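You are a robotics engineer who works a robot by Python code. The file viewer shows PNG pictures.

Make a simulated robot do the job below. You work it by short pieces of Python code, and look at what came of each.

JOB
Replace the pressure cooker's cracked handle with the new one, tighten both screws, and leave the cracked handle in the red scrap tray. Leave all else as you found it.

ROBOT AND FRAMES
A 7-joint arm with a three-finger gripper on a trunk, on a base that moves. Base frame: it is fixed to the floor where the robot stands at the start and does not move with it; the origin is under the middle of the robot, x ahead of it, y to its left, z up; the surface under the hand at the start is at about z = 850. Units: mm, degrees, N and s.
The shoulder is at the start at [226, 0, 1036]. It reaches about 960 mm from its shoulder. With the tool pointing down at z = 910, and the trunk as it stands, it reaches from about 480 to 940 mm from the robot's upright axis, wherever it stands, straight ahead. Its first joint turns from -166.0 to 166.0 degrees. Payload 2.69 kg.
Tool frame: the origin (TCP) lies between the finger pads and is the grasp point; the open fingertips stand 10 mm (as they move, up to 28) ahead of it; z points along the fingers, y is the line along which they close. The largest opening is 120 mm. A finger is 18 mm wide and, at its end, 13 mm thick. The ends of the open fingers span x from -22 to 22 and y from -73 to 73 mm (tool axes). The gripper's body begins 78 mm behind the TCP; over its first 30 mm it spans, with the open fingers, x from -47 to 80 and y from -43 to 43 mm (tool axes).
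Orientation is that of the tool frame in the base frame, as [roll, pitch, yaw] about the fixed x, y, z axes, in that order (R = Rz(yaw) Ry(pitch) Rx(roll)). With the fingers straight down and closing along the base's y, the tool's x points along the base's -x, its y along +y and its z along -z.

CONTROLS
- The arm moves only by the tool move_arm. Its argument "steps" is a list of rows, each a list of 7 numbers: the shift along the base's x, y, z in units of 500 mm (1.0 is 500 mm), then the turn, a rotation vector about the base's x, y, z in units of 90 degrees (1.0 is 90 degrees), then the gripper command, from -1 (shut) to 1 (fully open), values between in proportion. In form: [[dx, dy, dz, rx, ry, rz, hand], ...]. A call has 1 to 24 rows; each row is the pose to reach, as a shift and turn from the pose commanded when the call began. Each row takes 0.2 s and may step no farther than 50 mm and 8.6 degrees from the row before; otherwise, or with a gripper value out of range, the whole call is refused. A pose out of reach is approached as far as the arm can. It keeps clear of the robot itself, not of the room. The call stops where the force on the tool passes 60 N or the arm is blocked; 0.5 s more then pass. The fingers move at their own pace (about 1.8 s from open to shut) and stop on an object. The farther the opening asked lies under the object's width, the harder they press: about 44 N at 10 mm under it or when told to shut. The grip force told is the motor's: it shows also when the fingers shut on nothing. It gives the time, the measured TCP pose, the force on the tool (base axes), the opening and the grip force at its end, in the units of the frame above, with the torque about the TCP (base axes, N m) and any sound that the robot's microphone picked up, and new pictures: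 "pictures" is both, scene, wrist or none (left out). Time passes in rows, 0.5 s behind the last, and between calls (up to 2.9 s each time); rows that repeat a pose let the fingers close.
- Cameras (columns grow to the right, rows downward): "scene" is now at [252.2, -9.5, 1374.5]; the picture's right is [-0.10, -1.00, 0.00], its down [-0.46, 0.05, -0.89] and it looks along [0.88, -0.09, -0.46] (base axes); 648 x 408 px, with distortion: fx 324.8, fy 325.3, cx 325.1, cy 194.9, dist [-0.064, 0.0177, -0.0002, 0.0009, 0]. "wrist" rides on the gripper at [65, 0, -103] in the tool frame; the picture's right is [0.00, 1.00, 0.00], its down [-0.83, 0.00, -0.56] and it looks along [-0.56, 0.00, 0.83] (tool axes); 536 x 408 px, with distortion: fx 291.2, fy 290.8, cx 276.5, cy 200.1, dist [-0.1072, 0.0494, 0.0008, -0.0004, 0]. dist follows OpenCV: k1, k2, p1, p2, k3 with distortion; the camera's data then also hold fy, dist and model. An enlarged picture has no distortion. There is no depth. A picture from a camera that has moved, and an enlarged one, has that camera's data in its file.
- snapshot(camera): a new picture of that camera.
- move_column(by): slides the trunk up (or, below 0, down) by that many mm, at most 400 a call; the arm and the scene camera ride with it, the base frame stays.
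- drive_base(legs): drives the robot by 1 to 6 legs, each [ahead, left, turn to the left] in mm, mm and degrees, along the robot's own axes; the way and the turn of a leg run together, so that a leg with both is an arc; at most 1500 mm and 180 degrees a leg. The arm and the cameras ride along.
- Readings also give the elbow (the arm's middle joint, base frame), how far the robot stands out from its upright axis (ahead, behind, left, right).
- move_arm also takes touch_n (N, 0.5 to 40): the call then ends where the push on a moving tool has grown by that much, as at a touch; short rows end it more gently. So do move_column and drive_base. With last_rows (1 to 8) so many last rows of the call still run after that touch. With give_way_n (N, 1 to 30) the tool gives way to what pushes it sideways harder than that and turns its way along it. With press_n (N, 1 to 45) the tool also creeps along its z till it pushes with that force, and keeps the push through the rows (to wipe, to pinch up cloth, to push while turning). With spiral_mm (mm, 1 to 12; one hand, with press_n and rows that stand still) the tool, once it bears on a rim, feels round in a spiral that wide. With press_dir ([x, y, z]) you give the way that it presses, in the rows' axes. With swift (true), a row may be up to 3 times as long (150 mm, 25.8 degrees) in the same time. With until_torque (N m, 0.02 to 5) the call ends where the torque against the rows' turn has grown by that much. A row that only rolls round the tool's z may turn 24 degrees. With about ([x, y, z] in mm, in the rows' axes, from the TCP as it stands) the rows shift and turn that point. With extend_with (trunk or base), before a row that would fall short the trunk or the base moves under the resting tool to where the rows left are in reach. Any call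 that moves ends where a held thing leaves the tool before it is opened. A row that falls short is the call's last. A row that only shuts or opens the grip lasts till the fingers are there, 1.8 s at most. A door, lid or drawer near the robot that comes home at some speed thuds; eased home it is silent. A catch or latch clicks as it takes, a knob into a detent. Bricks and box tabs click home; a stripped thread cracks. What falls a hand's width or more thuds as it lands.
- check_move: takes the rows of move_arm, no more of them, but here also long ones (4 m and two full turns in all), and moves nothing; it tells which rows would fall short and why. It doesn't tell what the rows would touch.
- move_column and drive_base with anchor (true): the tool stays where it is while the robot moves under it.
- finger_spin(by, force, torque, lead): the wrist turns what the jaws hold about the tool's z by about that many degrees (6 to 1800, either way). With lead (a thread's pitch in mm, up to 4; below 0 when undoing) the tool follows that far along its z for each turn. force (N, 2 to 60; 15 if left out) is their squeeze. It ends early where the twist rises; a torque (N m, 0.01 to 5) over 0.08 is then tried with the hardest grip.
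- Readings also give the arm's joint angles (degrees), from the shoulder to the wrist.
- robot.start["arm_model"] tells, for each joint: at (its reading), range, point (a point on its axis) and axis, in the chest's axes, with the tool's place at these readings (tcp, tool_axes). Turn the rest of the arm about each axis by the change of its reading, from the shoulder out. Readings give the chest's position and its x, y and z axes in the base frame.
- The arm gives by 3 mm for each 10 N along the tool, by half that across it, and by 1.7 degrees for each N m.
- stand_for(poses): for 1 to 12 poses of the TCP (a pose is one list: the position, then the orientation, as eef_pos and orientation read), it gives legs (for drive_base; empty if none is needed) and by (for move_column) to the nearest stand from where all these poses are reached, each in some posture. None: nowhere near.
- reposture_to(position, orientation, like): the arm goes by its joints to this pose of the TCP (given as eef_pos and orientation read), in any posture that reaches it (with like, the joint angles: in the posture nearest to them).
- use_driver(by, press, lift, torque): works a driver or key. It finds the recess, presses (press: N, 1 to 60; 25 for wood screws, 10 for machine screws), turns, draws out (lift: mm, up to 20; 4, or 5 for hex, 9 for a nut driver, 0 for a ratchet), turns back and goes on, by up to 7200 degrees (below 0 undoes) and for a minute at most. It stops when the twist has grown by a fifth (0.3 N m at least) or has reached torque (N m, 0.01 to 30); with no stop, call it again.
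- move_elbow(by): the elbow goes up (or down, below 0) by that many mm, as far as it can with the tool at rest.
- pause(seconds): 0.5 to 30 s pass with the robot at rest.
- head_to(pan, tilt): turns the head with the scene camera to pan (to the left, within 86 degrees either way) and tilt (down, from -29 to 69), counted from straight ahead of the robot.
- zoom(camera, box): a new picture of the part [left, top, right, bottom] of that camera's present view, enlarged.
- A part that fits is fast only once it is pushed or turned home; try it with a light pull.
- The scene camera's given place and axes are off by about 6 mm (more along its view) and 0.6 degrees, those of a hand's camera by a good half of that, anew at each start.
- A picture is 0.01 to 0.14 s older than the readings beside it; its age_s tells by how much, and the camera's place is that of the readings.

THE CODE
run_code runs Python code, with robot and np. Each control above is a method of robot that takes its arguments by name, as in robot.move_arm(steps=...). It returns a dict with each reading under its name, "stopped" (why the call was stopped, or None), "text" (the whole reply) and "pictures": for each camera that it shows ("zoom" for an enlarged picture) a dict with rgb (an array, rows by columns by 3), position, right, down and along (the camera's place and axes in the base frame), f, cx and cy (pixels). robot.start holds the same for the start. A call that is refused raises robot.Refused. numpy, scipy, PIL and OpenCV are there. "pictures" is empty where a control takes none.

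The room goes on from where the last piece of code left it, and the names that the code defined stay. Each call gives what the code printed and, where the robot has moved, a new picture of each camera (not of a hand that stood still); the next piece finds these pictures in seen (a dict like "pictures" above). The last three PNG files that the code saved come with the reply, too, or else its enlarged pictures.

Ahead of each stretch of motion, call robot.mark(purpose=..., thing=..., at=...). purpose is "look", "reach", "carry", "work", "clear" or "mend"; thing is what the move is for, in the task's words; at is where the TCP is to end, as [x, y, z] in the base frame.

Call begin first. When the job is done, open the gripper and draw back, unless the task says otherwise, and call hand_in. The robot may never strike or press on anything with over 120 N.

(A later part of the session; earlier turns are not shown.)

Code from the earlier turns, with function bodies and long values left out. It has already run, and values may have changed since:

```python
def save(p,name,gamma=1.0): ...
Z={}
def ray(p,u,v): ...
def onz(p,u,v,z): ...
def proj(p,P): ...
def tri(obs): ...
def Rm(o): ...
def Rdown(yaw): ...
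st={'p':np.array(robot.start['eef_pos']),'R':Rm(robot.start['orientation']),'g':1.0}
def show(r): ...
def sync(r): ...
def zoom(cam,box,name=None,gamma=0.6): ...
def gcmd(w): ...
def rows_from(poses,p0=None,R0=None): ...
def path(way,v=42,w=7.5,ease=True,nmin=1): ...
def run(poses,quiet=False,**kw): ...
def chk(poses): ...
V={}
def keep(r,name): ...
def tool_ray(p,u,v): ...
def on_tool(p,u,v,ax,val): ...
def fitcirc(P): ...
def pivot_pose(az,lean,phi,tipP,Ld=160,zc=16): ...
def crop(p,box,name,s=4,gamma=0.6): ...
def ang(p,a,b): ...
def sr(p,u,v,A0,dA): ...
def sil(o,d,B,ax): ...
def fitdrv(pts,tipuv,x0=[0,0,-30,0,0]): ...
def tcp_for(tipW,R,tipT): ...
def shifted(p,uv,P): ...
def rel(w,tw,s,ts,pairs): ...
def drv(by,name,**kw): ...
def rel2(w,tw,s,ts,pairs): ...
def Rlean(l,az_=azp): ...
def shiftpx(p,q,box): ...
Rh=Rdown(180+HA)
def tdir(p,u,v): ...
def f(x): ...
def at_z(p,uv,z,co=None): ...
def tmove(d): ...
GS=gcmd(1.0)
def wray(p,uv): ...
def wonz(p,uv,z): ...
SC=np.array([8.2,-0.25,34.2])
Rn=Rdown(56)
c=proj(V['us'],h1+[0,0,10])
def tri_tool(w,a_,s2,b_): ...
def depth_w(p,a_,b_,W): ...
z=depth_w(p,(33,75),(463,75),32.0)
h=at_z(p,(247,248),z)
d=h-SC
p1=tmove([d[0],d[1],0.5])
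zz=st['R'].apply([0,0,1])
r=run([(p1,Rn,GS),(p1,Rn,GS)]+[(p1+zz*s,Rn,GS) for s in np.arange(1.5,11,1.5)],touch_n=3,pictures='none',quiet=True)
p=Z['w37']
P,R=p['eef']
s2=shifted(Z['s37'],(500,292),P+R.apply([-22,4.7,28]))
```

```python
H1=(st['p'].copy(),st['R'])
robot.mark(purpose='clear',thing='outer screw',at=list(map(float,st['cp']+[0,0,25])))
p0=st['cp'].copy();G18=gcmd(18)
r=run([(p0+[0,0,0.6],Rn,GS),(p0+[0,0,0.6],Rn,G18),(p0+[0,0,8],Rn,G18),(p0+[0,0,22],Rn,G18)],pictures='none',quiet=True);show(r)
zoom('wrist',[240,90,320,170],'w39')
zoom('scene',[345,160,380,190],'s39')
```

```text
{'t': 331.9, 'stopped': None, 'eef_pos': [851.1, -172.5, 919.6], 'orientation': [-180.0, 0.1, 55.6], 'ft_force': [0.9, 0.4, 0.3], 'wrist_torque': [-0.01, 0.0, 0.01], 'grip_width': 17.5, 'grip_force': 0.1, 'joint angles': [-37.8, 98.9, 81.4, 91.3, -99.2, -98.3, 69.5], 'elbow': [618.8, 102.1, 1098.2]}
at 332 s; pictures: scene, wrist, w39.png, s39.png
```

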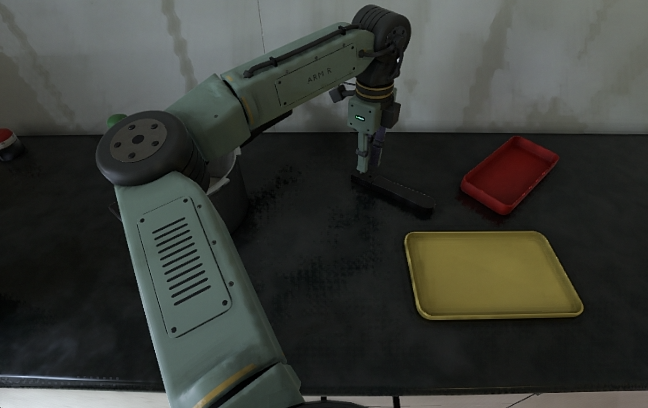

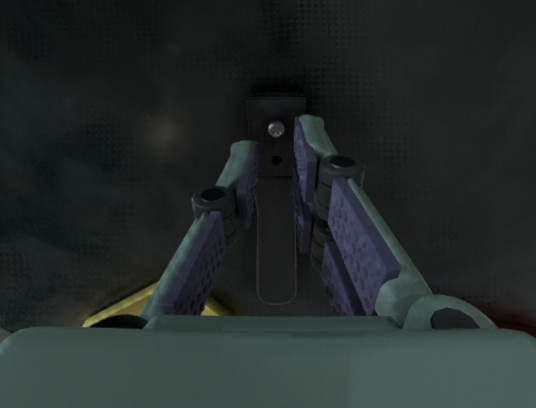

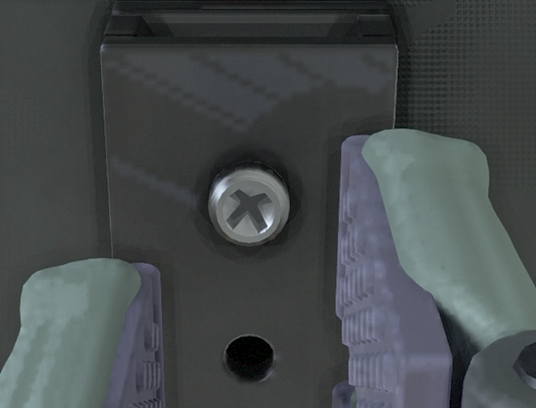

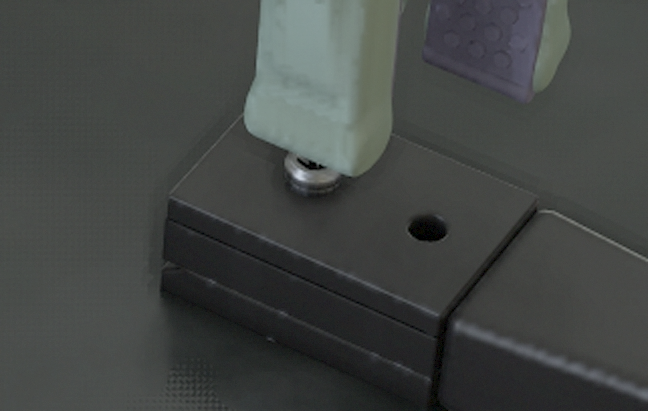

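```python
print('rim edge',at_z(Z['w30b'],(330,57),36),at_z(Z['w30b'],(330,57),39),'bracket',at_z(Z['w30b'],(330,77),50))
gF=np.array([885.9,72.1,987.7])   # where the outer screw was gripped (screw at tool x=8)
gN=gF+Rh.apply([20.9+1.4,0.3,0])
pre=gN+[0,0,22]
robot.mark(purpose='reach',thing='inner screw',at=list(map(float,gN)))
pp=path([(st['cp']+[2,25,50],Rdown(66),G18),([866,0,1030],Rdown(115),G18),(pre+[0,0,12],Rdown(140),G18),(pre,Rh,G18)],v=36);chk(pp)
r=run(pp+[pp[-1]],pictures='both',quiet=True);show(r)
zoom('wrist',[235,70,325,165],'w40')
zoom('scene',[212,105,262,145],'s40')
```

```text
rim edge [49.38  5.42 36.  ] [49.06  5.53 39.  ] bracket [46.01  5.99 50.  ]
every row is in reach
{'t': 334.7, 'stopped': None, 'eef_pos': [868.4, 86.3, 1008.9], 'orientation': [-179.9, -0.2, 142.5], 'ft_force': [0.2, -0.8, -0.3], 'wrist_torque': [0.0, 0.03, 0.0], 'grip_width': 17.5, 'grip_force': 0.1, 'joint angles': [-57.1, 107.9, 81.1, 74.5, -105.3, -103.2, 17.1], 'elbow': [532.4, 173.9, 1154.8]}
at 335 s; pictures: scene, wrist, w40.png, s40.png
```

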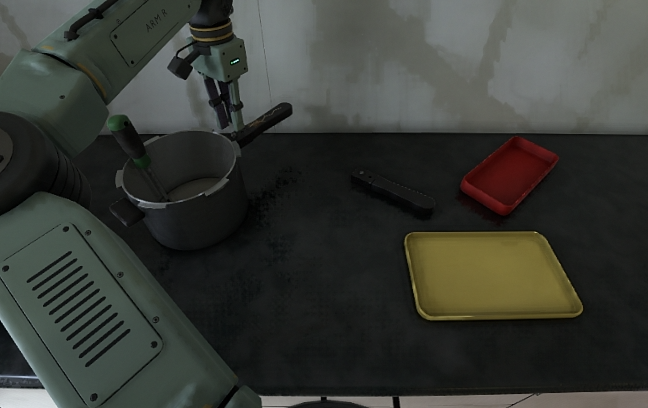

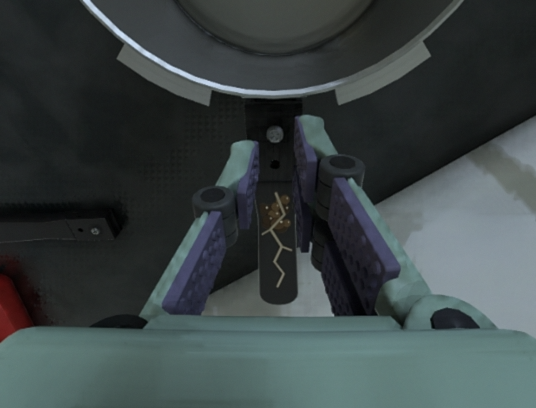

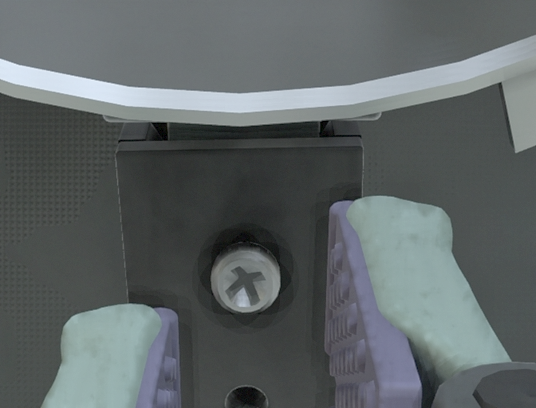

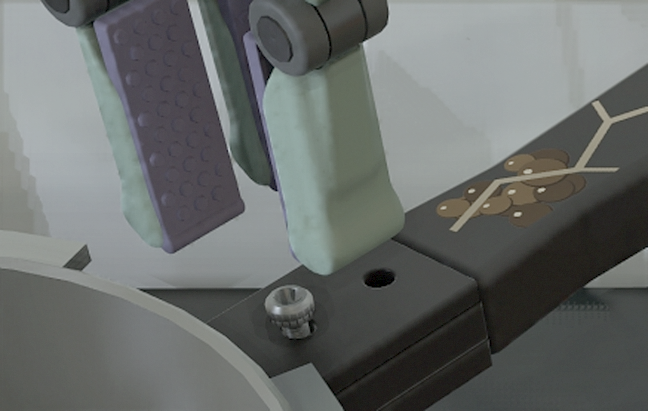

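```python
p=Z['w40'];z=depth_w(p,(117,175),(362,175),32.0);h=at_z(p,(245,285),z-8);print(z,h)
d=np.array([h[0]-6.3,h[1]+0.1,z-31.3]);print(d)
pp=path([(tmove([d[0],d[1],d[2]*0.45]),Rh,G18),(tmove(d),Rh,G18)],v=8)
r=run(pp+[pp[-1]],touch_n=4,pictures='none',quiet=True);show(r)
zoom('wrist',[240,105,320,185],'w41')
```

```text
52.20603446975184 [ 5.88 -0.9  44.21]
[-0.42 -0.8  20.91]
{'t': 336.0, 'stopped': None, 'eef_pos': [868.6, 84.2, 988.5], 'orientation': [180.0, -0.3, 142.3], 'ft_force': [1.0, -0.9, 1.5], 'wrist_torque': [0.02, -0.01, -0.04], 'grip_width': 17.5, 'grip_force': 0.0, 'joint angles': [-57.7, 106.0, 81.6, 76.6, -103.9, -101.8, 16.2], 'elbow': [528.4, 182.6, 1143.5]}
at 336 s; pictures: scene, wrist, w41.png
```

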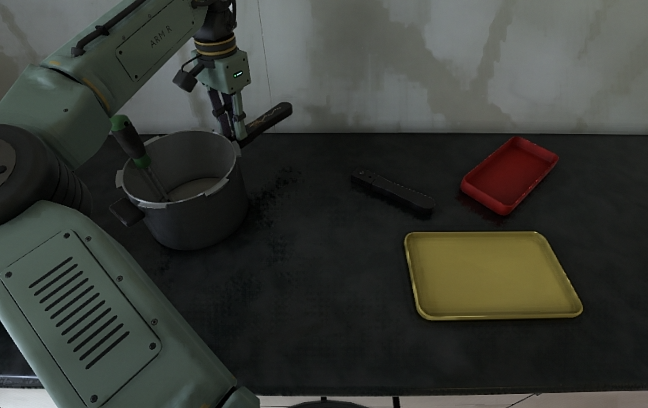

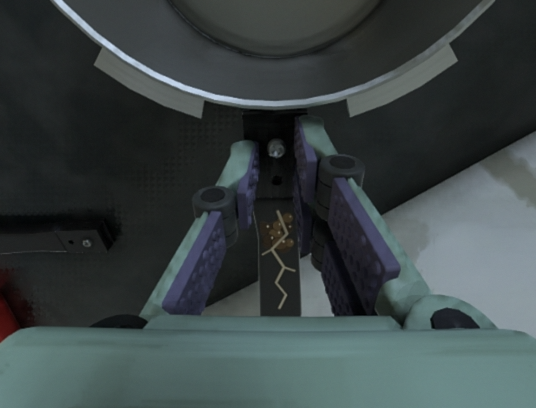

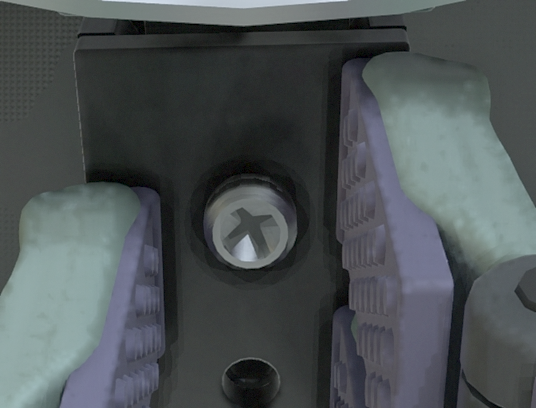

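```python
p1=st['cp']+[0,0,0.3]
r=run([(p1,Rh,st['g']),(p1,Rh,GS),(p1,Rh,GS)],pictures='none',quiet=True);show(r)
pre=H1[0]+H1[1].apply([-20.9,0,0])+[0,0,13]
robot.mark(purpose='carry',thing='inner screw, to rest in a hole of the new handle',at=list(map(float,pre-[0,0,13])))
r=run([(p1+[0,0,dz],Rh,GS) for dz in (3,8,15,24,32)],touch_n=8,pictures='none',quiet=True);show(r)
zoom('wrist',[240,105,320,185],'w42')
zoom('scene',[215,100,257,135],'s42')
```

```text
{'t': 337.3, 'stopped': None, 'eef_pos': [868.1, 84.3, 988.6], 'orientation': [180.0, -0.4, 142.6], 'ft_force': [-0.7, 1.2, -0.4], 'wrist_torque': [0.01, 0.01, 0.0], 'grip_width': 9.4, 'grip_force': 43.5, 'joint angles': [-57.7, 106.0, 81.6, 76.7, -103.9, -101.8, 15.8], 'elbow': [528.4, 182.6, 1143.5]}
{'t': 339.1, 'stopped': None, 'eef_pos': [868.7, 84.7, 1020.5], 'orientation': [180.0, -0.3, 142.6], 'ft_force': [-0.7, -0.4, 0.4], 'wrist_torque': [0.0, 0.02, -0.01], 'grip_width': 9.4, 'grip_force': 43.7, 'joint angles': [-56.8, 109.0, 80.7, 73.5, -106.0, -104.1, 17.1], 'elbow': [529.5, 172.4, 1161.3]}
at 339 s; pictures: scene, wrist, w42.png, s42.png
```

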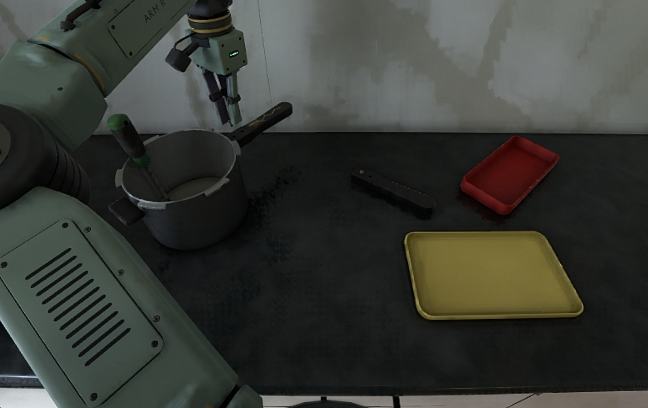

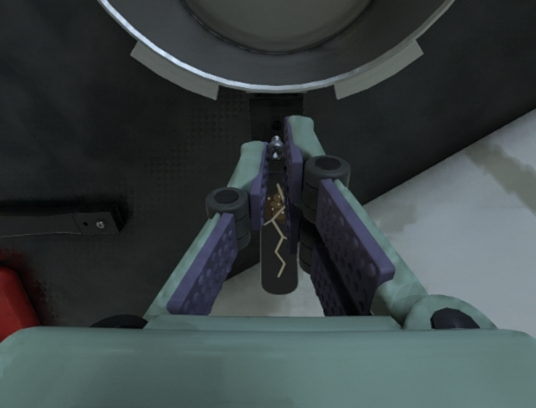

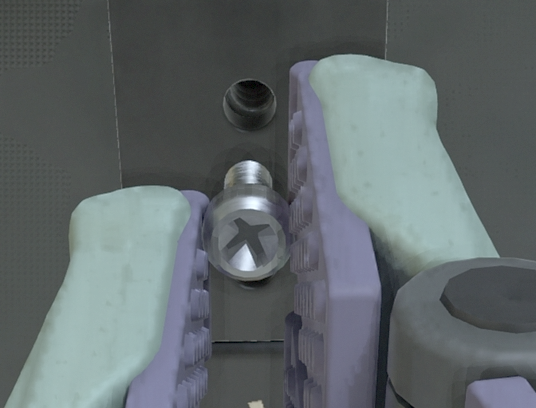

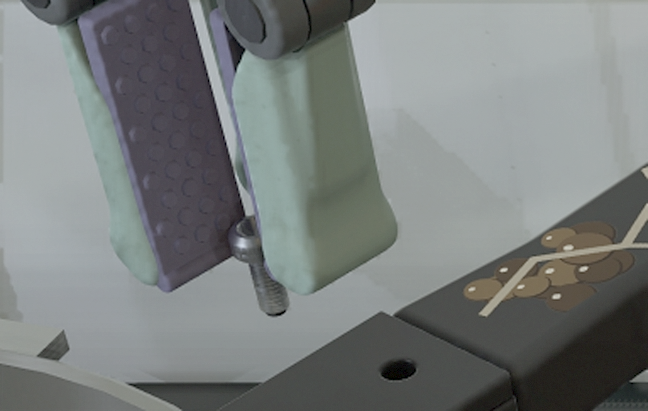

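```python
p=Z['w42'];print(at_z(p,(247,242),22.5),at_z(p,(248,160),36))
SC=at_z(p,(248,160),36)-[2.25,0,0];print(SC)
pre=H1[0]+H1[1].apply([-20.9+(8.2-SC[0]),0,0])+[0,0,13]
pp=path([([858,-10,1025],Rdown(112),GS),(pre+[0,10,50],Rdown(62),GS),(pre,Rn,GS)],v=36);chk(pp)
r=run(pp+[pp[-1]],pictures='none',quiet=True);show(r)
zoom('wrist',[240,70,320,160],'w43')
zoom('scene',[345,160,385,192],'s43')
```

```text
[ 5.96 -0.17 22.5 ] [ 8.95 -0.09 36.  ]
[ 6.7  -0.09 36.  ]
every row is in reach
{'t': 342.2, 'stopped': None, 'eef_pos': [840.6, -186.9, 910.4], 'orientation': [180.0, 0.2, 55.9], 'ft_force': [-0.7, -0.6, 0.6], 'wrist_torque': [0.0, 0.03, -0.03], 'grip_width': 9.4, 'grip_force': 43.5, 'joint angles': [-37.1, 97.9, 81.7, 93.6, -98.7, -97.6, 66.4], 'elbow': [621.9, 94.5, 1093.0]}
at 342 s; pictures: scene, wrist, w43.png, s43.png
```

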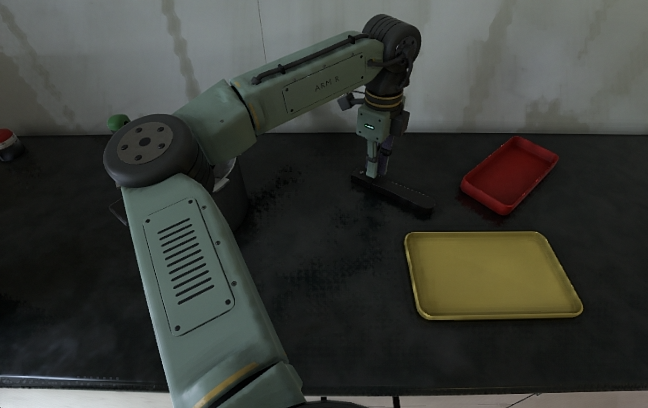

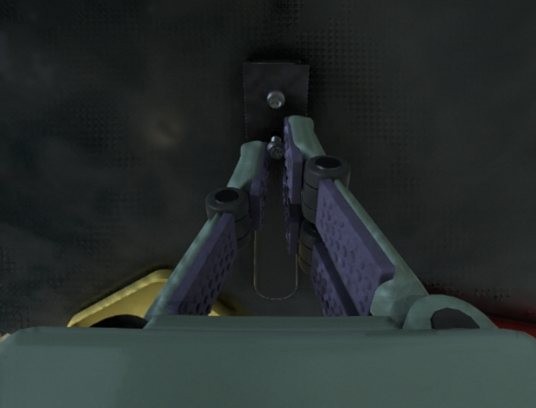

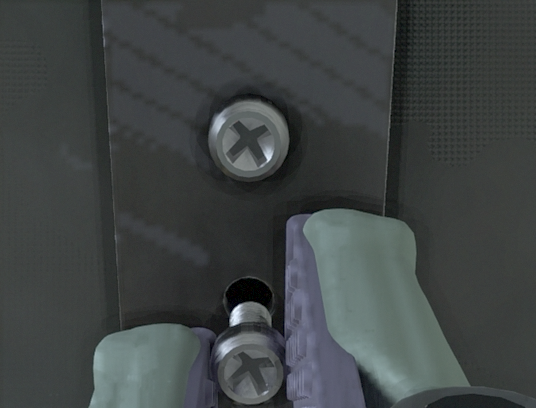

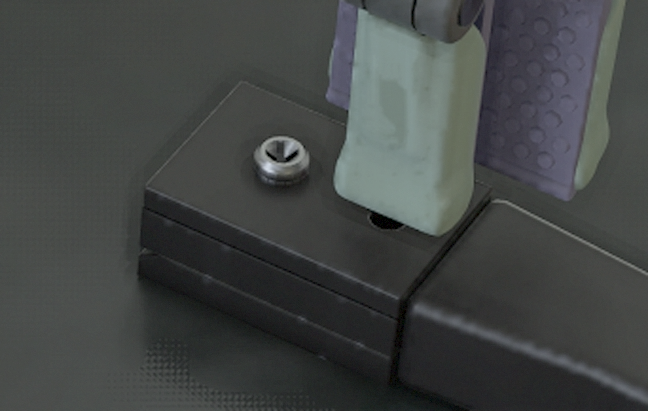

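```python
p=Z['w43'];z=depth_w(p,(107.5,100),(391.5,100),32.0);h=at_z(p,(248,276.5),z)-[3.1,0,0];print(z,h,at_z(p,(248,298),z),at_z(p,(250,301),36))
d=h-SC;print(d)
p1=tmove([d[0],d[1],d[2]-3])
zz=st['R'].apply([0,0,1])
r=run([(p1,Rn,GS),(p1,Rn,GS)]+[(p1+zz*s,Rn,GS) for s in np.arange(1.5,11,1.5)],touch_n=3,pictures='none',quiet=True);show(r)
zoom('wrist',[240,70,320,160],'w44')
```

```text
43.24516235097329 [ 6.2  -0.37 43.25] [ 6.56 -0.38 43.25] [ 8.99 -0.12 36.  ]
[-0.51 -0.28  7.25]
{'t': 344.2, 'stopped': None, 'eef_pos': [840.4, -187.7, 896.6], 'orientation': [179.9, 0.1, 55.9], 'ft_force': [0.7, -1.0, 2.4], 'wrist_torque': [0.03, -0.03, 0.01], 'grip_width': 9.4, 'grip_force': 44.1, 'joint angles': [-37.4, 97.6, 83.2, 94.3, -98.3, -96.0, 66.2], 'elbow': [622.1, 99.4, 1088.4]}
at 344 s; pictures: scene, wrist, w44.png
```

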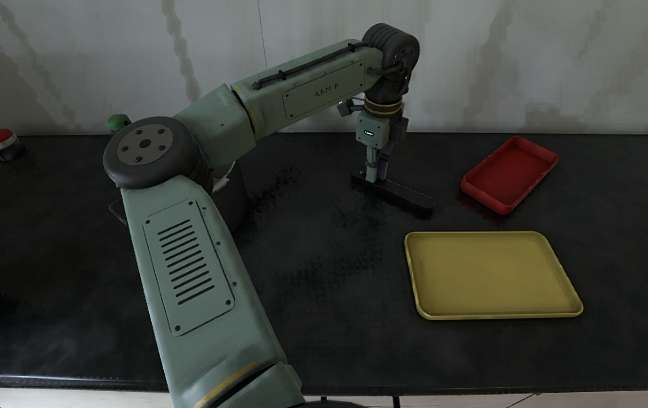

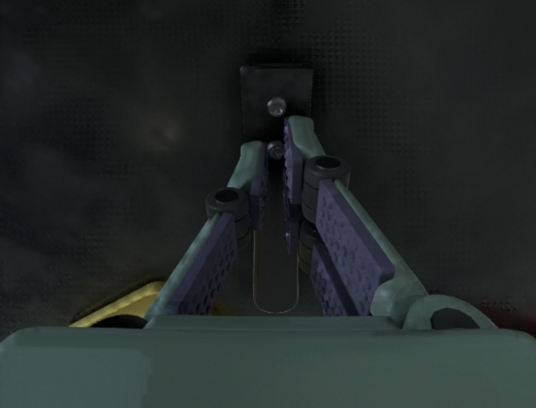

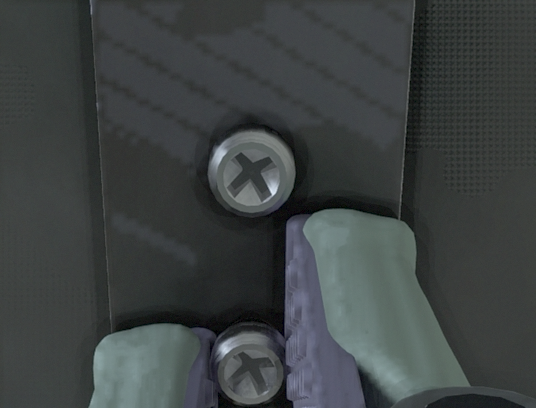

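```python
H2=(st['p'].copy(),st['R'])
robot.mark(purpose='clear',thing='inner screw',at=list(map(float,st['cp']+[0,0,20])))
p0=st['cp'].copy()
r=run([(p0+[0,0,1.2],Rn,GS),(p0+[0,0,1.2],Rn,G18),(p0+[0,0,8],Rn,G18),(p0+[0,0,22],Rn,G18)],pictures='none',quiet=True);show(r)
zoom('wrist',[240,70,320,160],'w45')
gH=np.array([868.4,84.4,988.4])+Rh.apply([-9,0,17.5]);G46=gcmd(46)
pre=gH+[0,0,28]
robot.mark(purpose='reach',thing='cracked handle',at=list(map(float,gH)))
pp=path([(st['cp']+[4,28,50],Rdown(66),gcmd(24)),([868,-10,1025],Rdown(115),gcmd(38)),(pre+[0,0,16],Rdown(140),G46),(pre,Rh,G46)],v=36);chk(pp)
r=run(pp+[pp[-1]],pictures='both',quiet=True);show(r)
zoom('wrist',[215,55,340,190],'w46')
zoom('scene',[212,105,272,150],'s46')
```

```text
{'t': 345.9, 'stopped': None, 'eef_pos': [840.4, -187.4, 917.7], 'orientation': [179.9, 0.1, 55.9], 'ft_force': [-0.1, -0.4, 0.3], 'wrist_torque': [0.0, -0.02, -0.02], 'grip_width': 17.8, 'grip_force': 0.1, 'joint angles': [-37.1, 98.8, 81.4, 93.5, -99.5, -97.8, 66.4], 'elbow': [619.7, 95.6, 1098.2]}
every row is in reach
{'t': 348.9, 'stopped': None, 'eef_pos': [875.0, 78.7, 998.2], 'orientation': [-179.8, 0.1, 142.2], 'ft_force': [0.3, -0.7, 0.4], 'wrist_torque': [0.0, 0.03, 0.03], 'grip_width': 46.0, 'grip_force': 0.0, 'joint angles': [-56.0, 107.3, 81.8, 74.1, -105.0, -102.3, 16.7], 'elbow': [534.7, 172.0, 1148.6]}
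at 349 s; pictures: scene, wrist, w45.png, w46.png, s46.png
```

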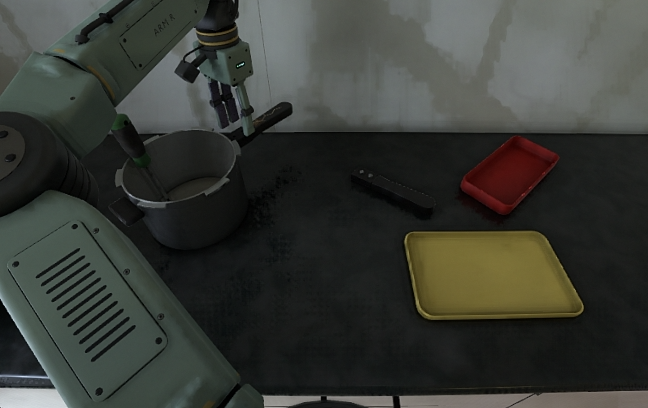

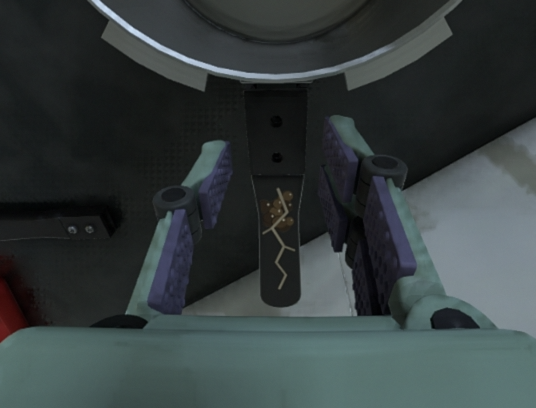

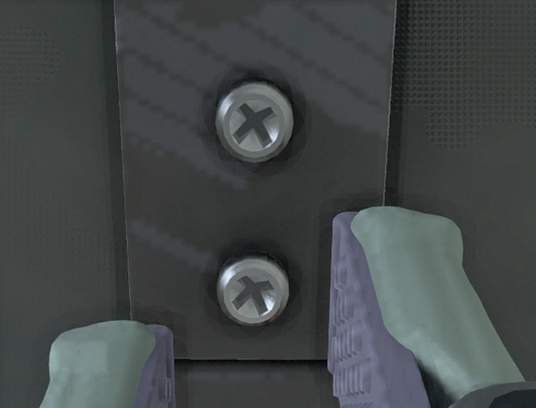

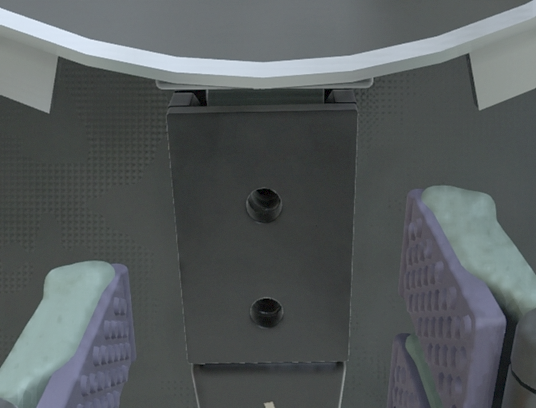

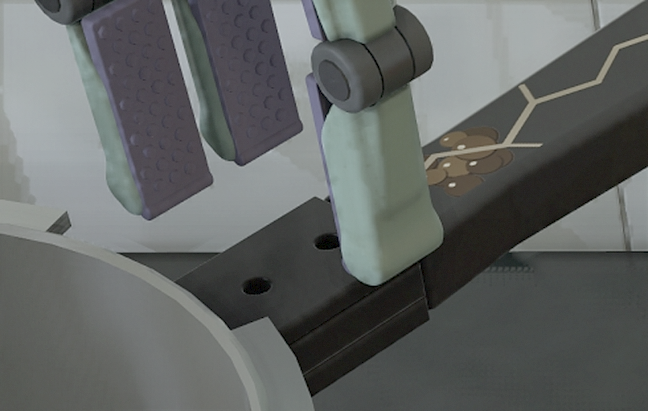

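```python
def socket(p,L1,L2,R1,R2,W=32.0):
    z1=depth_w(p,L1,R1,W);z2=depth_w(p,L2,R2,W);z=(z1+z2)/2
    a1,a2,b1,b2=[at_z(p,q,z) for q in (L1,L2,R1,R2)];m1=(a1+b1)/2;m2=(a2+b2)/2
    ang=np.degrees(np.arctan2(m1[1]-m2[1],m1[0]-m2[0]));y0=m2[1]+(m1[1]-m2[1])*(0-m2[0])/(m1[0]-m2[0])
    print('z',round(z1,2),round(z2,2),'m1',m1,'m2',m2,'ang',round(ang,2),'y0',round(y0,2));return z,m1,ang,y0
p=Z['w46'];z,m1,ang,y0=socket(p,(167,115),(188,360),(358,115),(348,360))
print('mouth',at_z(p,(262,110),z),'holes',at_z(p,(264,205),z),at_z(p,(267,312),z),'end',at_z(r['pictures']['wrist'],(280.5,300),z))
b1,b2=at_z(p,(160,88),z-2),at_z(p,(370,86),z-2);print(b1,b2,np.degrees(np.arctan2(b2[0]-b1[0],b2[1]-b1[1])))
print('lugs',at_z(p,(49,112),z-14),at_z(p,(479,109),z-14))
```

```text
z 41.9 43.45 m1 [29.97 -0.25 42.68] m2 [-16.81   0.77  42.68] ang -1.26 y0 0.4
mouth [30.77 -0.34 42.68] holes [14.55 -0.01 42.68] [-6.36  0.56 42.68] end [-133.36    3.38   42.68]
[ 34.66 -16.99  40.68] [34.97 17.3  40.68] 0.5145842803760634
lugs [ 33.64 -32.74  28.68] [34.07 32.7  28.68]
at 349 s; pictures: none, as the robot has not moved
```

```python
Rh2=Rdown(143.6)
gH=tmove([-2.2,0.4,28.7])
pp=path([(tmove([-2.2,0.4,14]),Rh2,gcmd(43)),(gH,Rh2,gcmd(42))],v=12)
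r=run(pp+[pp[-1],(gH,Rh2,-1),(gH,Rh2,-1),(gH,Rh2,-1)],pictures='both');keep(r,'v')
zoom('wrist',[215,70,340,200],'w47')
zoom('scene',[212,105,272,150],'s47')
```

```text
t: 351.4
eef_pos: [877.5, 78.0, 969.8]
orientation: [-179.7, 0.1, 143.6]
ft_force: [-0.1, 0.6, -0.5]
mean force: [0.27, 0.07, 0.02]
wrist_torque: [0.01, -0.02, 0.03]
grip_width: 32.0
grip_force: 44.0
joint angles: [-56.4, 104.7, 82.8, 76.2, -103.1, -100.3, 14.4]
elbow: [542.1, 178.8, 1133.3]
joints allow a turn about the tool's z of: [150.0, -190.0]
trunk travel left (down, up): [-614.0, -1.0]
robot x, y, heading: [90.1, -90.7, -0.0]
stands out: [835.0, 306.0, 338.0, 306.0]
chest position: [216.6, -90.8, 1036.5]
chest axes: [[1.0, -0.0001, 0.0], [0.0001, 1.0, 0.0], [0.0, 0.0, 1.0]]
head pan, tilt: [0.0, 46.1]
at 351 s; pictures: scene, wrist, w47.png, s47.png
```

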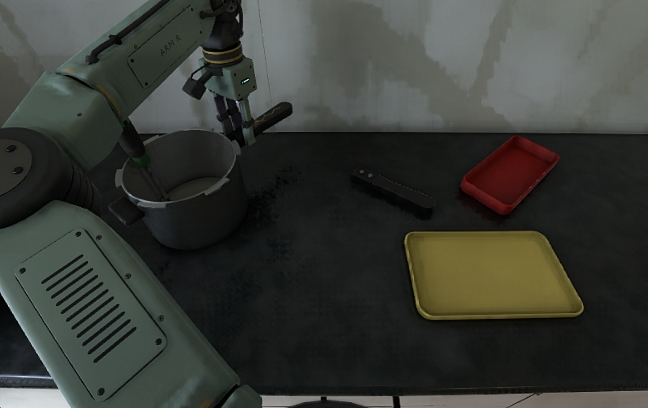

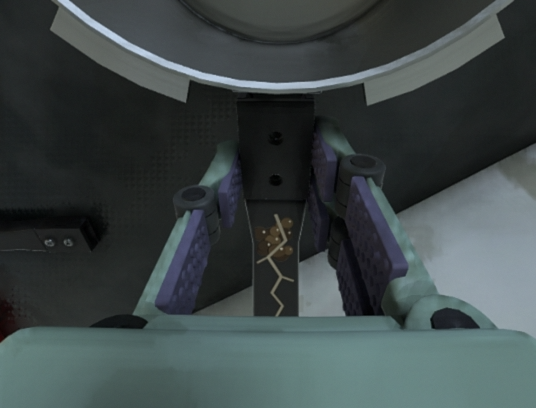

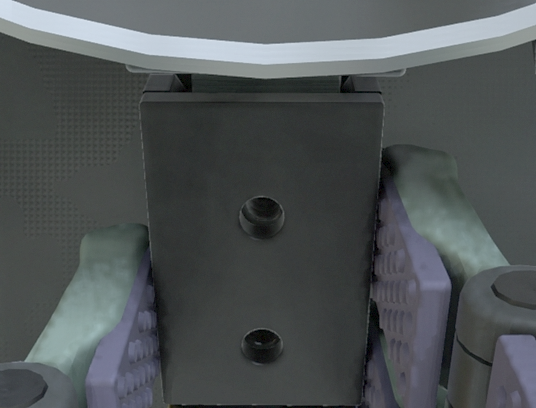

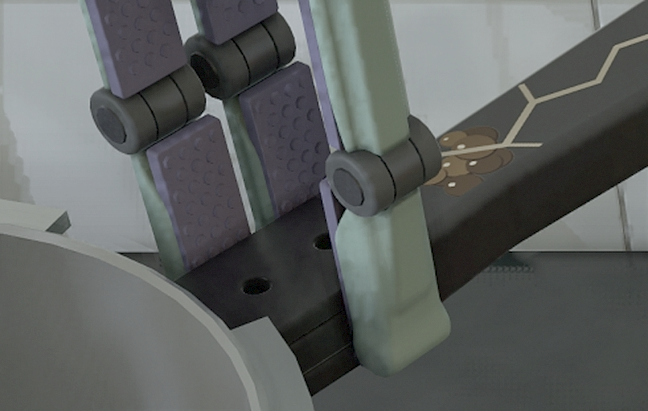

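```python
q=zoom('wrist',[380,100,536,220],'w48')
q2=zoom('wrist',[170,250,330,330],'w49')
print(proj(q,[1026,150,851]))
```

```text
[179.08 323.85]
at 351 s; pictures: w48.png, w49.png
```

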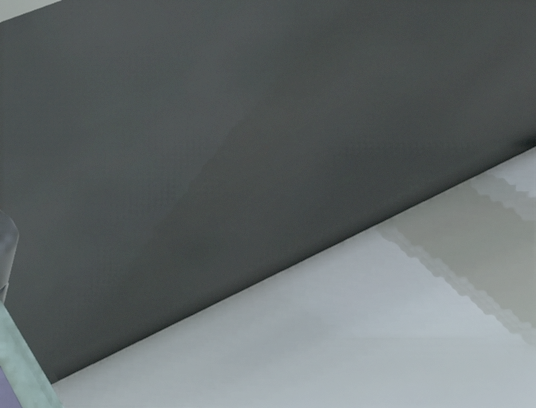

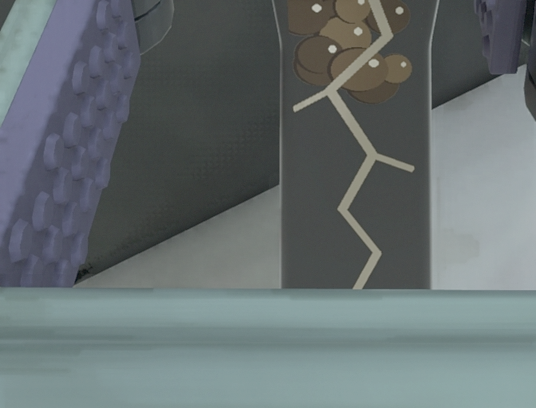

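```python
print([wonz(q,uv,851) for uv in [(55,382),(300,262),(530,148)]],[wonz(q2,uv,851) for uv in [(90,278),(278,185),(440,105)]])
print('new handle end',at_z(V['uw'],(277,300),61.5),'mouth',at_z(Z['w35'],(258,54),61.5))
p=Z['w47'];zo,m1,ang,y0=socket(p,(140,108),(164,400),(384,108),(362,400))
print('mouth',at_z(p,(262,102),zo),'holes',at_z(p,(261.5,217),zo),at_z(p,(262,346),zo),'tongue',at_z(p,(192,84),zo+5.5),at_z(p,(341,84),zo+5.5))
```

```text
[array([1029.3 ,  111.64,  851.  ]), array([1030.27,  183.9 ,  851.  ]), array([1030.63,  241.47,  851.  ])] [array([1026.79, -162.49,  851.  ]), array([1027.56,  -68.64,  851.  ]), array([1028.19,    0.43,  851.  ])]
new handle end [-158.28    0.59   61.5 ] mouth [20.71  1.01 61.5 ]
z 20.0 20.0 m1 [30.24 -0.26 20.  ] m2 [-18.55  -0.17  20.  ] ang -0.1 y0 -0.21
mouth [31.06 -0.26 20.  ] holes [14.22 -0.36 20.  ] [-7.98 -0.33 20.  ] tongue [ 32.14 -10.33  25.5 ] [32.14 11.08 25.5 ]
at 351 s; pictures: none, as the robot has not moved
```

```python
def depth_w(p,a_,b_,W):
    zs=np.linspace(-10,120,1301);w=[np.linalg.norm(at_z(p,a_,z)-at_z(p,b_,z)) for z in zs];return float(np.interp(W,w,zs))
p=Z['w47'];zo,m1,ang,y0=socket(p,(140,108),(164,400),(384,108),(362,400))
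print('mouth',at_z(p,(262,102),zo),'holes',at_z(p,(261.5,217),zo),at_z(p,(262,346),zo),'tongue',at_z(p,(192,84),zo+5.5),at_z(p,(341,84),zo+5.5))
crop(V['tw'],[236,230,316,300],'c1.png',8,0.5);crop(V['uw'],[236,240,316,310],'c2.png',8,0.5)
zoom('scene',[255,90,305,130],'s50')
```

```text
z 12.17 13.56 m1 [32.17 -0.24 12.87] m2 [-13.87  -0.16  12.87] ang -0.1 y0 -0.18
mouth [32.95 -0.24 12.87] holes [17.05 -0.34 12.87] [-3.9  -0.3  12.87] tongue [33.89 -9.77 18.37] [33.89 10.49 18.37]
at 351 s; pictures: c1.png, c2.png, s50.png
```

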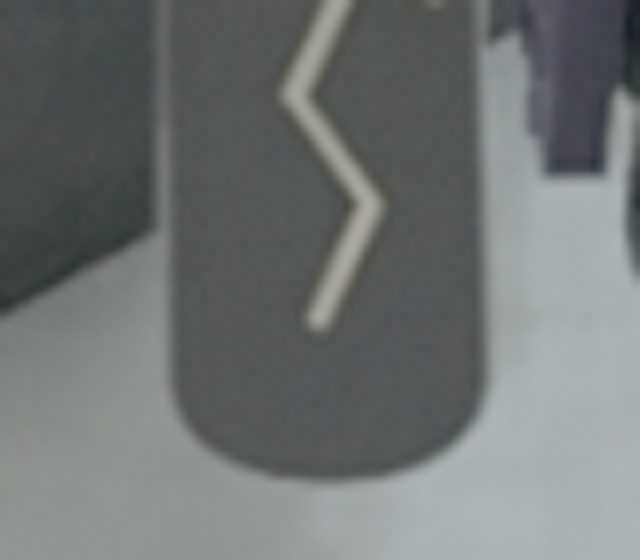

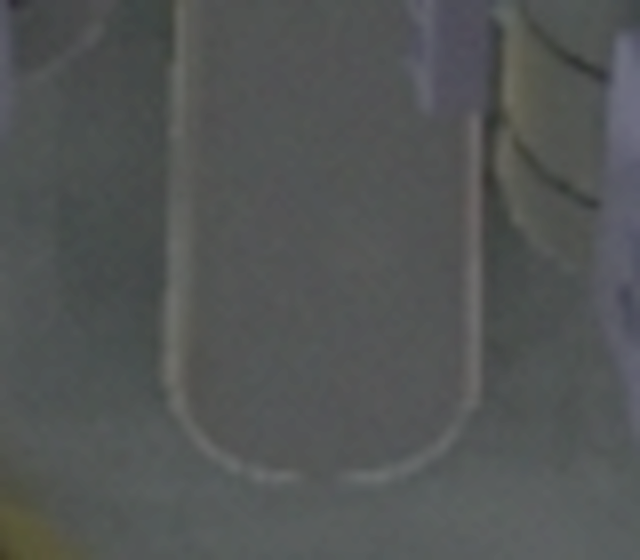

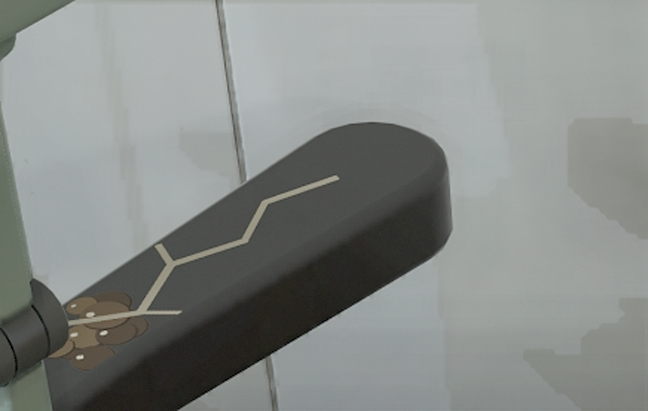

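```python
print('old end',at_z(V['tw'],(277,290),52),'mouth',at_z(Z['w30b'],(260,120),52),'width',np.linalg.norm(at_z(V['tw'],(256.7,275),52)-at_z(V['tw'],(296.8,275),52)))
print('new width',np.linalg.norm(at_z(V['uw'],(256,286),61.5)-at_z(V['uw'],(296,286),61.5)))
P,R=Z['w47']['eef'];hole=P+R.apply([17.05,-0.34,12.87]);print('hole',hole)
s2=shifted(Z['s47'],(257,286),hole);s3=dict(Z['s50']);s3['position']=s2['position']
for a_,b_ in [((275.3,270.6),(338,178)),((272,241.5),(265,202))]:
    o1,d1=wray(V['tw'],a_);o2,d2=ray(s3,*b_);t=np.linalg.lstsq(np.array([d1,-d2]).T,o2-o1,rcond=None)[0];print(o1+t[0]*d1,o2+t[1]*d2)
print([onz(s3,*uv,hole[2]) for uv in [(345,126),(380,122),(415,131),(440,150)]])
print('wall by scene',[onz(shifted(V['vs'],proj(Z['s47'],hole)*0+proj(V['vs'],onz(Z['s47'],257,286,hole[2])),hole),u,132,851) for u in (300,400)])
```

```text
old end [-132.28    0.54   52.  ] mouth [41.55 -1.5  52.  ] width 32.03906097476395
new width 35.0402828351208
hole [863.55  87.78 956.9 ]
[972.95   5.18 953.6 ] [974.48   3.79 955.8 ]
[945.24  23.37 956.02] [951.26  16.53 963.9 ]
[array([994.72,   4.  , 956.9 ]), array([996.45,  -3.77, 956.9 ]), array([992.55, -11.99, 956.9 ]), array([984.41, -18.22, 956.9 ])]
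wall by scene [array([1027.9 ,  -29.71,  851.  ]), array([1028.48, -288.95,  851.  ])]
at 351 s; pictures: none, as the robot has not moved
```

```python
ux=np.array([np.cos(np.radians(143.3)),np.sin(np.radians(143.3)),0])
p0=st['cp'].copy()
robot.mark(purpose='work',thing='slide the cooker from the wall to make room for the handle',at=list(map(float,p0+ux*27)))
r=run([(p0+ux*s,Rh2,-1) for s in (1,2.5,5,8,11,14,17,20,23,25,26.5,27)],touch_n=25,pictures='both');keep(r,'w')
zoom('wrist',[215,70,340,200],'w51')
```

```text
t: 354.2
eef_pos: [856.6, 92.7, 970.2]
orientation: [179.9, 0.3, 143.2]
ft_force: [4.1, -2.2, 0.6]
wrist_torque: [-0.09, -0.07, -0.04]
grip_width: 32.0
grip_force: 43.3
joint angles: [-60.8, 105.3, 82.4, 80.7, -104.0, -99.5, 14.6]
elbow: [519.4, 194.4, 1134.4]
joints allow a turn about the tool's z of: [150.0, -190.0]
trunk travel left (down, up): [-614.0, -1.0]
robot x, y, heading: [90.1, -90.7, -0.0]
stands out: [814.0, 306.0, 353.0, 306.0]
chest position: [216.9, -90.9, 1037.3]
chest axes: [[1.0, -0.0001, -0.0002], [0.0001, 1.0, 0.0002], [0.0002, -0.0002, 1.0]]
head pan, tilt: [0.0, 46.1]
at 354 s; pictures: scene, wrist, w51.png
```

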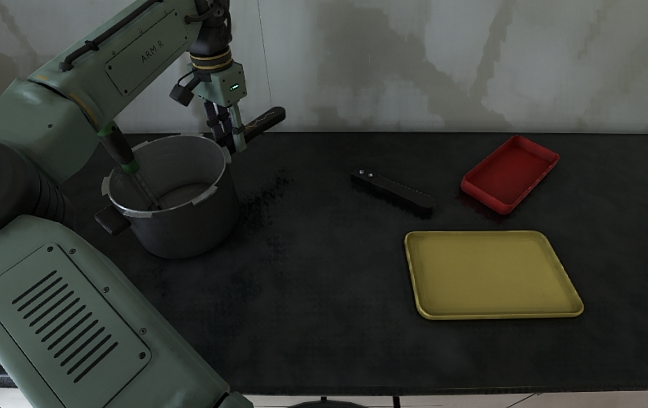

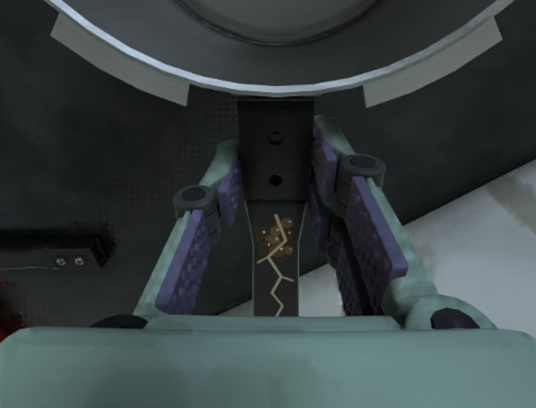

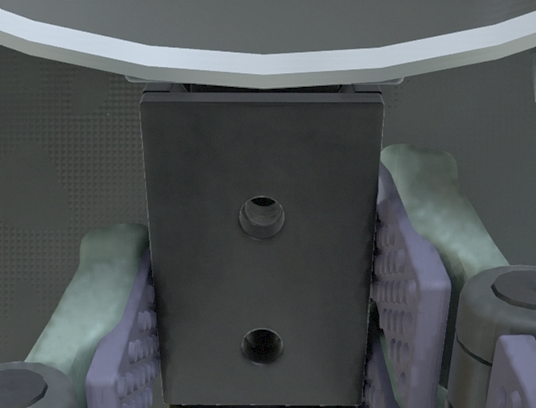

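```python
HOME=(st['cp'].copy(),st['cR'],st['p'].copy())
p0=st['cp'].copy()
robot.mark(purpose='work',thing='pull the cracked handle off',at=list(map(float,p0-ux*52)))
r=run([(p0-ux*s,Rh2,-1) for s in (1.5,4,8,12,16,20,24)],pictures='both',quiet=True);show(r)
zoom('wrist',[215,20,340,150],'w52')
```

```text
{'t': 356.0, 'stopped': None, 'eef_pos': [875.1, 80.0, 968.7], 'orientation': [179.9, -0.2, 143.4], 'ft_force': [-0.3, 0.2, 0.3], 'wrist_torque': [0.05, 0.08, 0.02], 'grip_width': 32.0, 'grip_force': 43.8, 'joint angles': [-56.8, 105.1, 83.1, 76.8, -103.2, -100.1, 14.6], 'elbow': [534.8, 178.7, 1136.3]}
at 356 s; pictures: scene, wrist, w52.png
```

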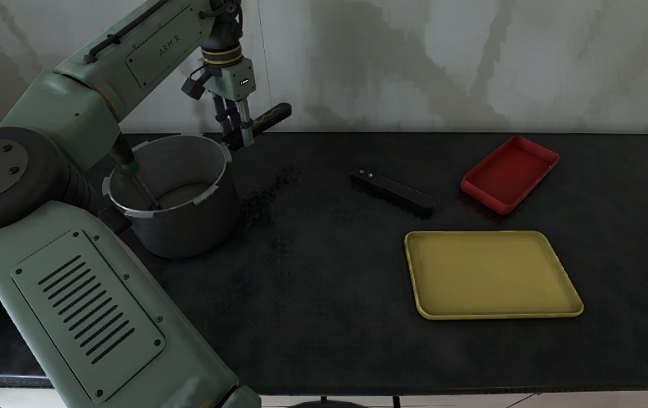

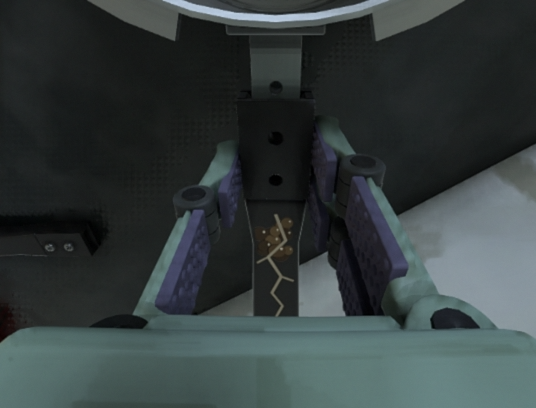

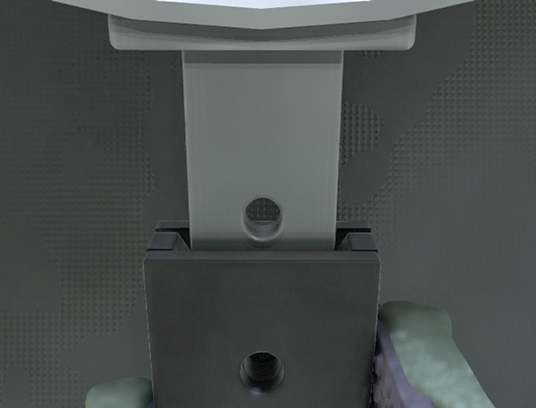

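```python
r=run([(p0-ux*s,Rh2,-1) for s in (27,32,38,44,48,51,51)],pictures='both',quiet=True);show(r);keep(r,'x')
OFF=(st['cp'].copy(),st['cR'],st['p'].copy(),st['R'])
zoom('wrist',[215,0,340,130],'w53')
zoom('scene',[215,112,270,158],'s53')
```

```text
{'t': 358.2, 'stopped': None, 'eef_pos': [896.8, 63.5, 970.4], 'orientation': [179.9, -0.2, 143.4], 'ft_force': [-0.8, 0.4, -0.5], 'wrist_torque': [0.07, 0.04, 0.01], 'grip_width': 32.0, 'grip_force': 43.0, 'joint angles': [-52.1, 104.8, 83.6, 72.0, -102.2, -100.6, 14.8], 'elbow': [558.1, 161.5, 1131.4]}
at 358 s; pictures: scene, wrist, w53.png, s53.png
```

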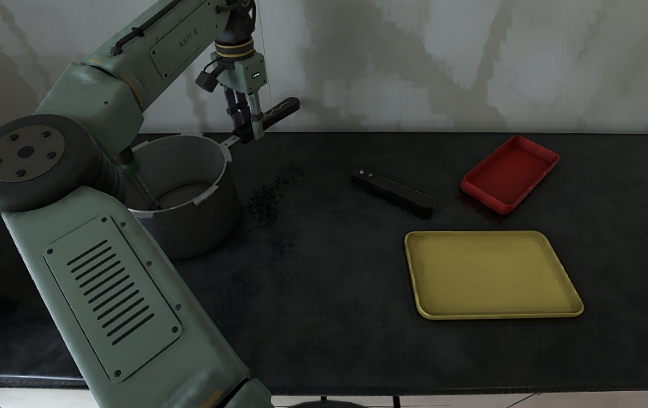

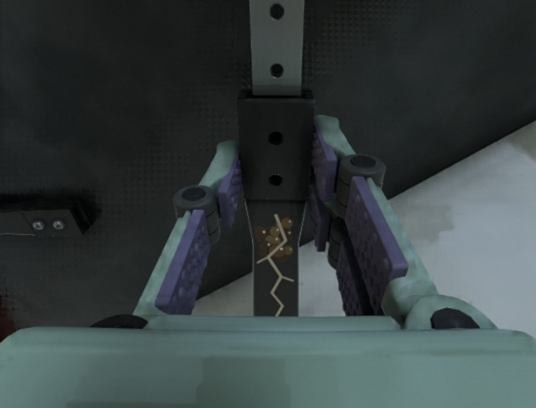

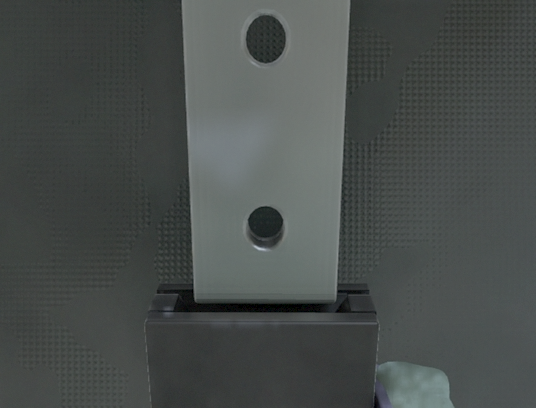

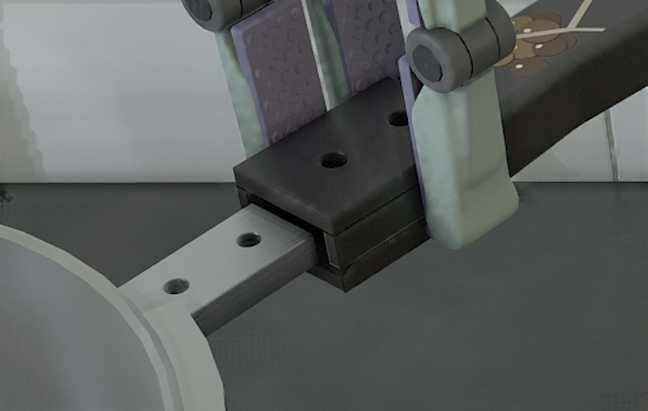

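```python
p0=st['cp'].copy();Rt=Rdown(131)
pre=np.array([829,-460,935.])
robot.mark(purpose='carry',thing='cracked handle to the red scrap tray',at=[829.,-460.,886.])
pp=[(p0-ux*2,Rh2,-1),(p0-ux*3+[-2,-2.6,5],Rh2,-1),(p0-ux*3+[-7,-9.3,15],Rh2,-1)]
sv=dict(st);st['cp']=pp[-1][0]
pp+=path([([868,-40,1000],Rdown(140),-1),([838,-380,975],Rdown(132),-1),(pre,Rt,-1)],v=40);st.update(sv)
print(len(pp));chk(pp)
r=run(pp+[pp[-1]],pictures='both');keep(r,'y')
c=proj(V['ys'],[860,-500,870]);zoom('scene',[c[0]-75,c[1]-60,c[0]+75,c[1]+50],'s54')
```

```text
17
every row is in reach
t: 362.0
eef_pos: [829.0, -460.1, 934.9]
orientation: [179.9, -0.2, 130.8]
ft_force: [0.2, 0.7, -1.7]
wrist_torque: [0.08, 0.06, 0.04]
grip_width: 32.0
grip_force: 43.2
joint angles: [2.7, 105.1, 91.6, 64.7, -104.3, -95.2, -18.6]
elbow: [661.8, -142.9, 1128.4]
joints allow a turn about the tool's z of: [190.0, -160.0]
trunk travel left (down, up): [-614.0, -1.0]
robot x, y, heading: [90.1, -90.7, -0.0]
stands out: [787.0, 306.0, 306.0, 418.0]
chest position: [215.9, -90.6, 1037.3]
chest axes: [[1.0, 0.0, -0.0002], [0.0, 1.0, 0.0002], [0.0002, -0.0002, 1.0]]
head pan, tilt: [0.0, 46.1]
at 362 s; pictures: scene, wrist, s54.png
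```

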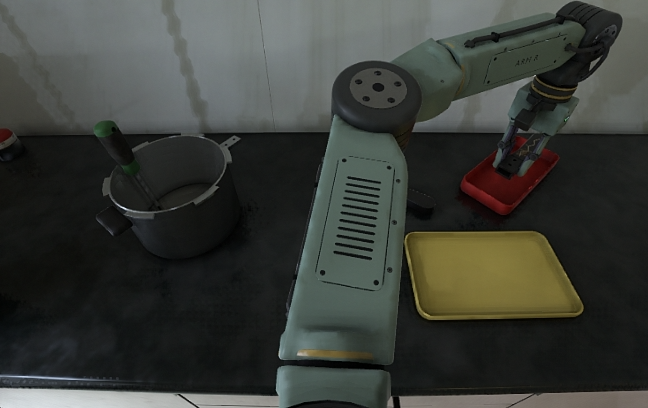

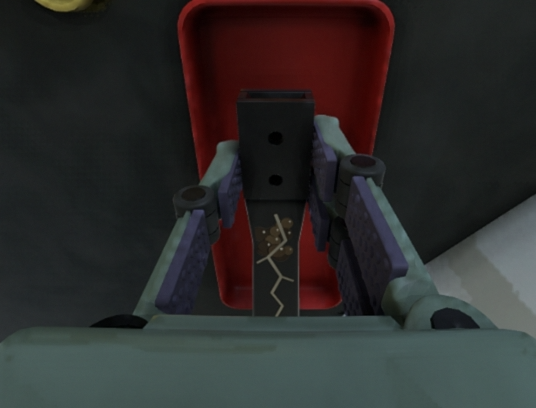

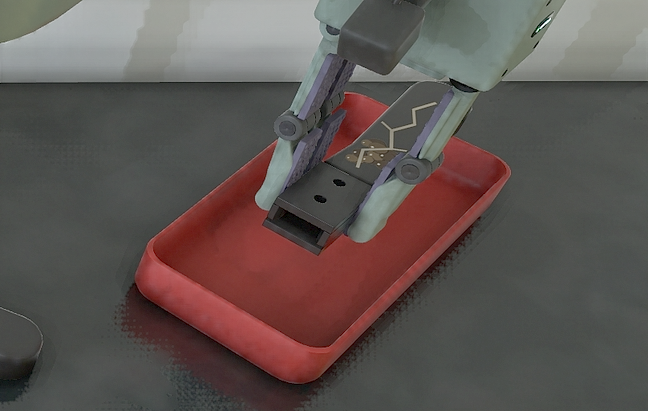

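```python
W=V['yw']
for z in (80,85,90):
    print(z,[at_z(W,uv,z-25) for uv in [(285,4),(183,40),(388,40),(222,295),(340,295),(312,308)]])
```

```text
80 [array([68.38,  4.17, 55.  ]), array([ 53.23, -46.82,  55.  ]), array([53.51, 56.3 , 55.  ]), array([-143.14,  -47.29,   55.  ]), array([-143.34,   55.49,   55.  ]), array([-161.54,   32.33,   55.  ])]
85 [array([68.5,  4.3, 60. ]), array([ 52.88, -48.27,  60.  ]), array([53.17, 58.04, 60.  ]), array([-149.56,  -48.75,   60.  ]), array([-149.76,   57.2 ,   60.  ]), array([-168.53,   33.32,   60.  ])]
90 [array([68.62,  4.42, 65.  ]), array([ 52.54, -49.72,  65.  ]), array([52.83, 59.77, 65.  ]), array([-155.98,  -50.22,   65.  ]), array([-156.19,   58.92,   65.  ]), array([-175.52,   34.32,   65.  ])]
at 362 s; pictures: none, as the robot has not moved
```

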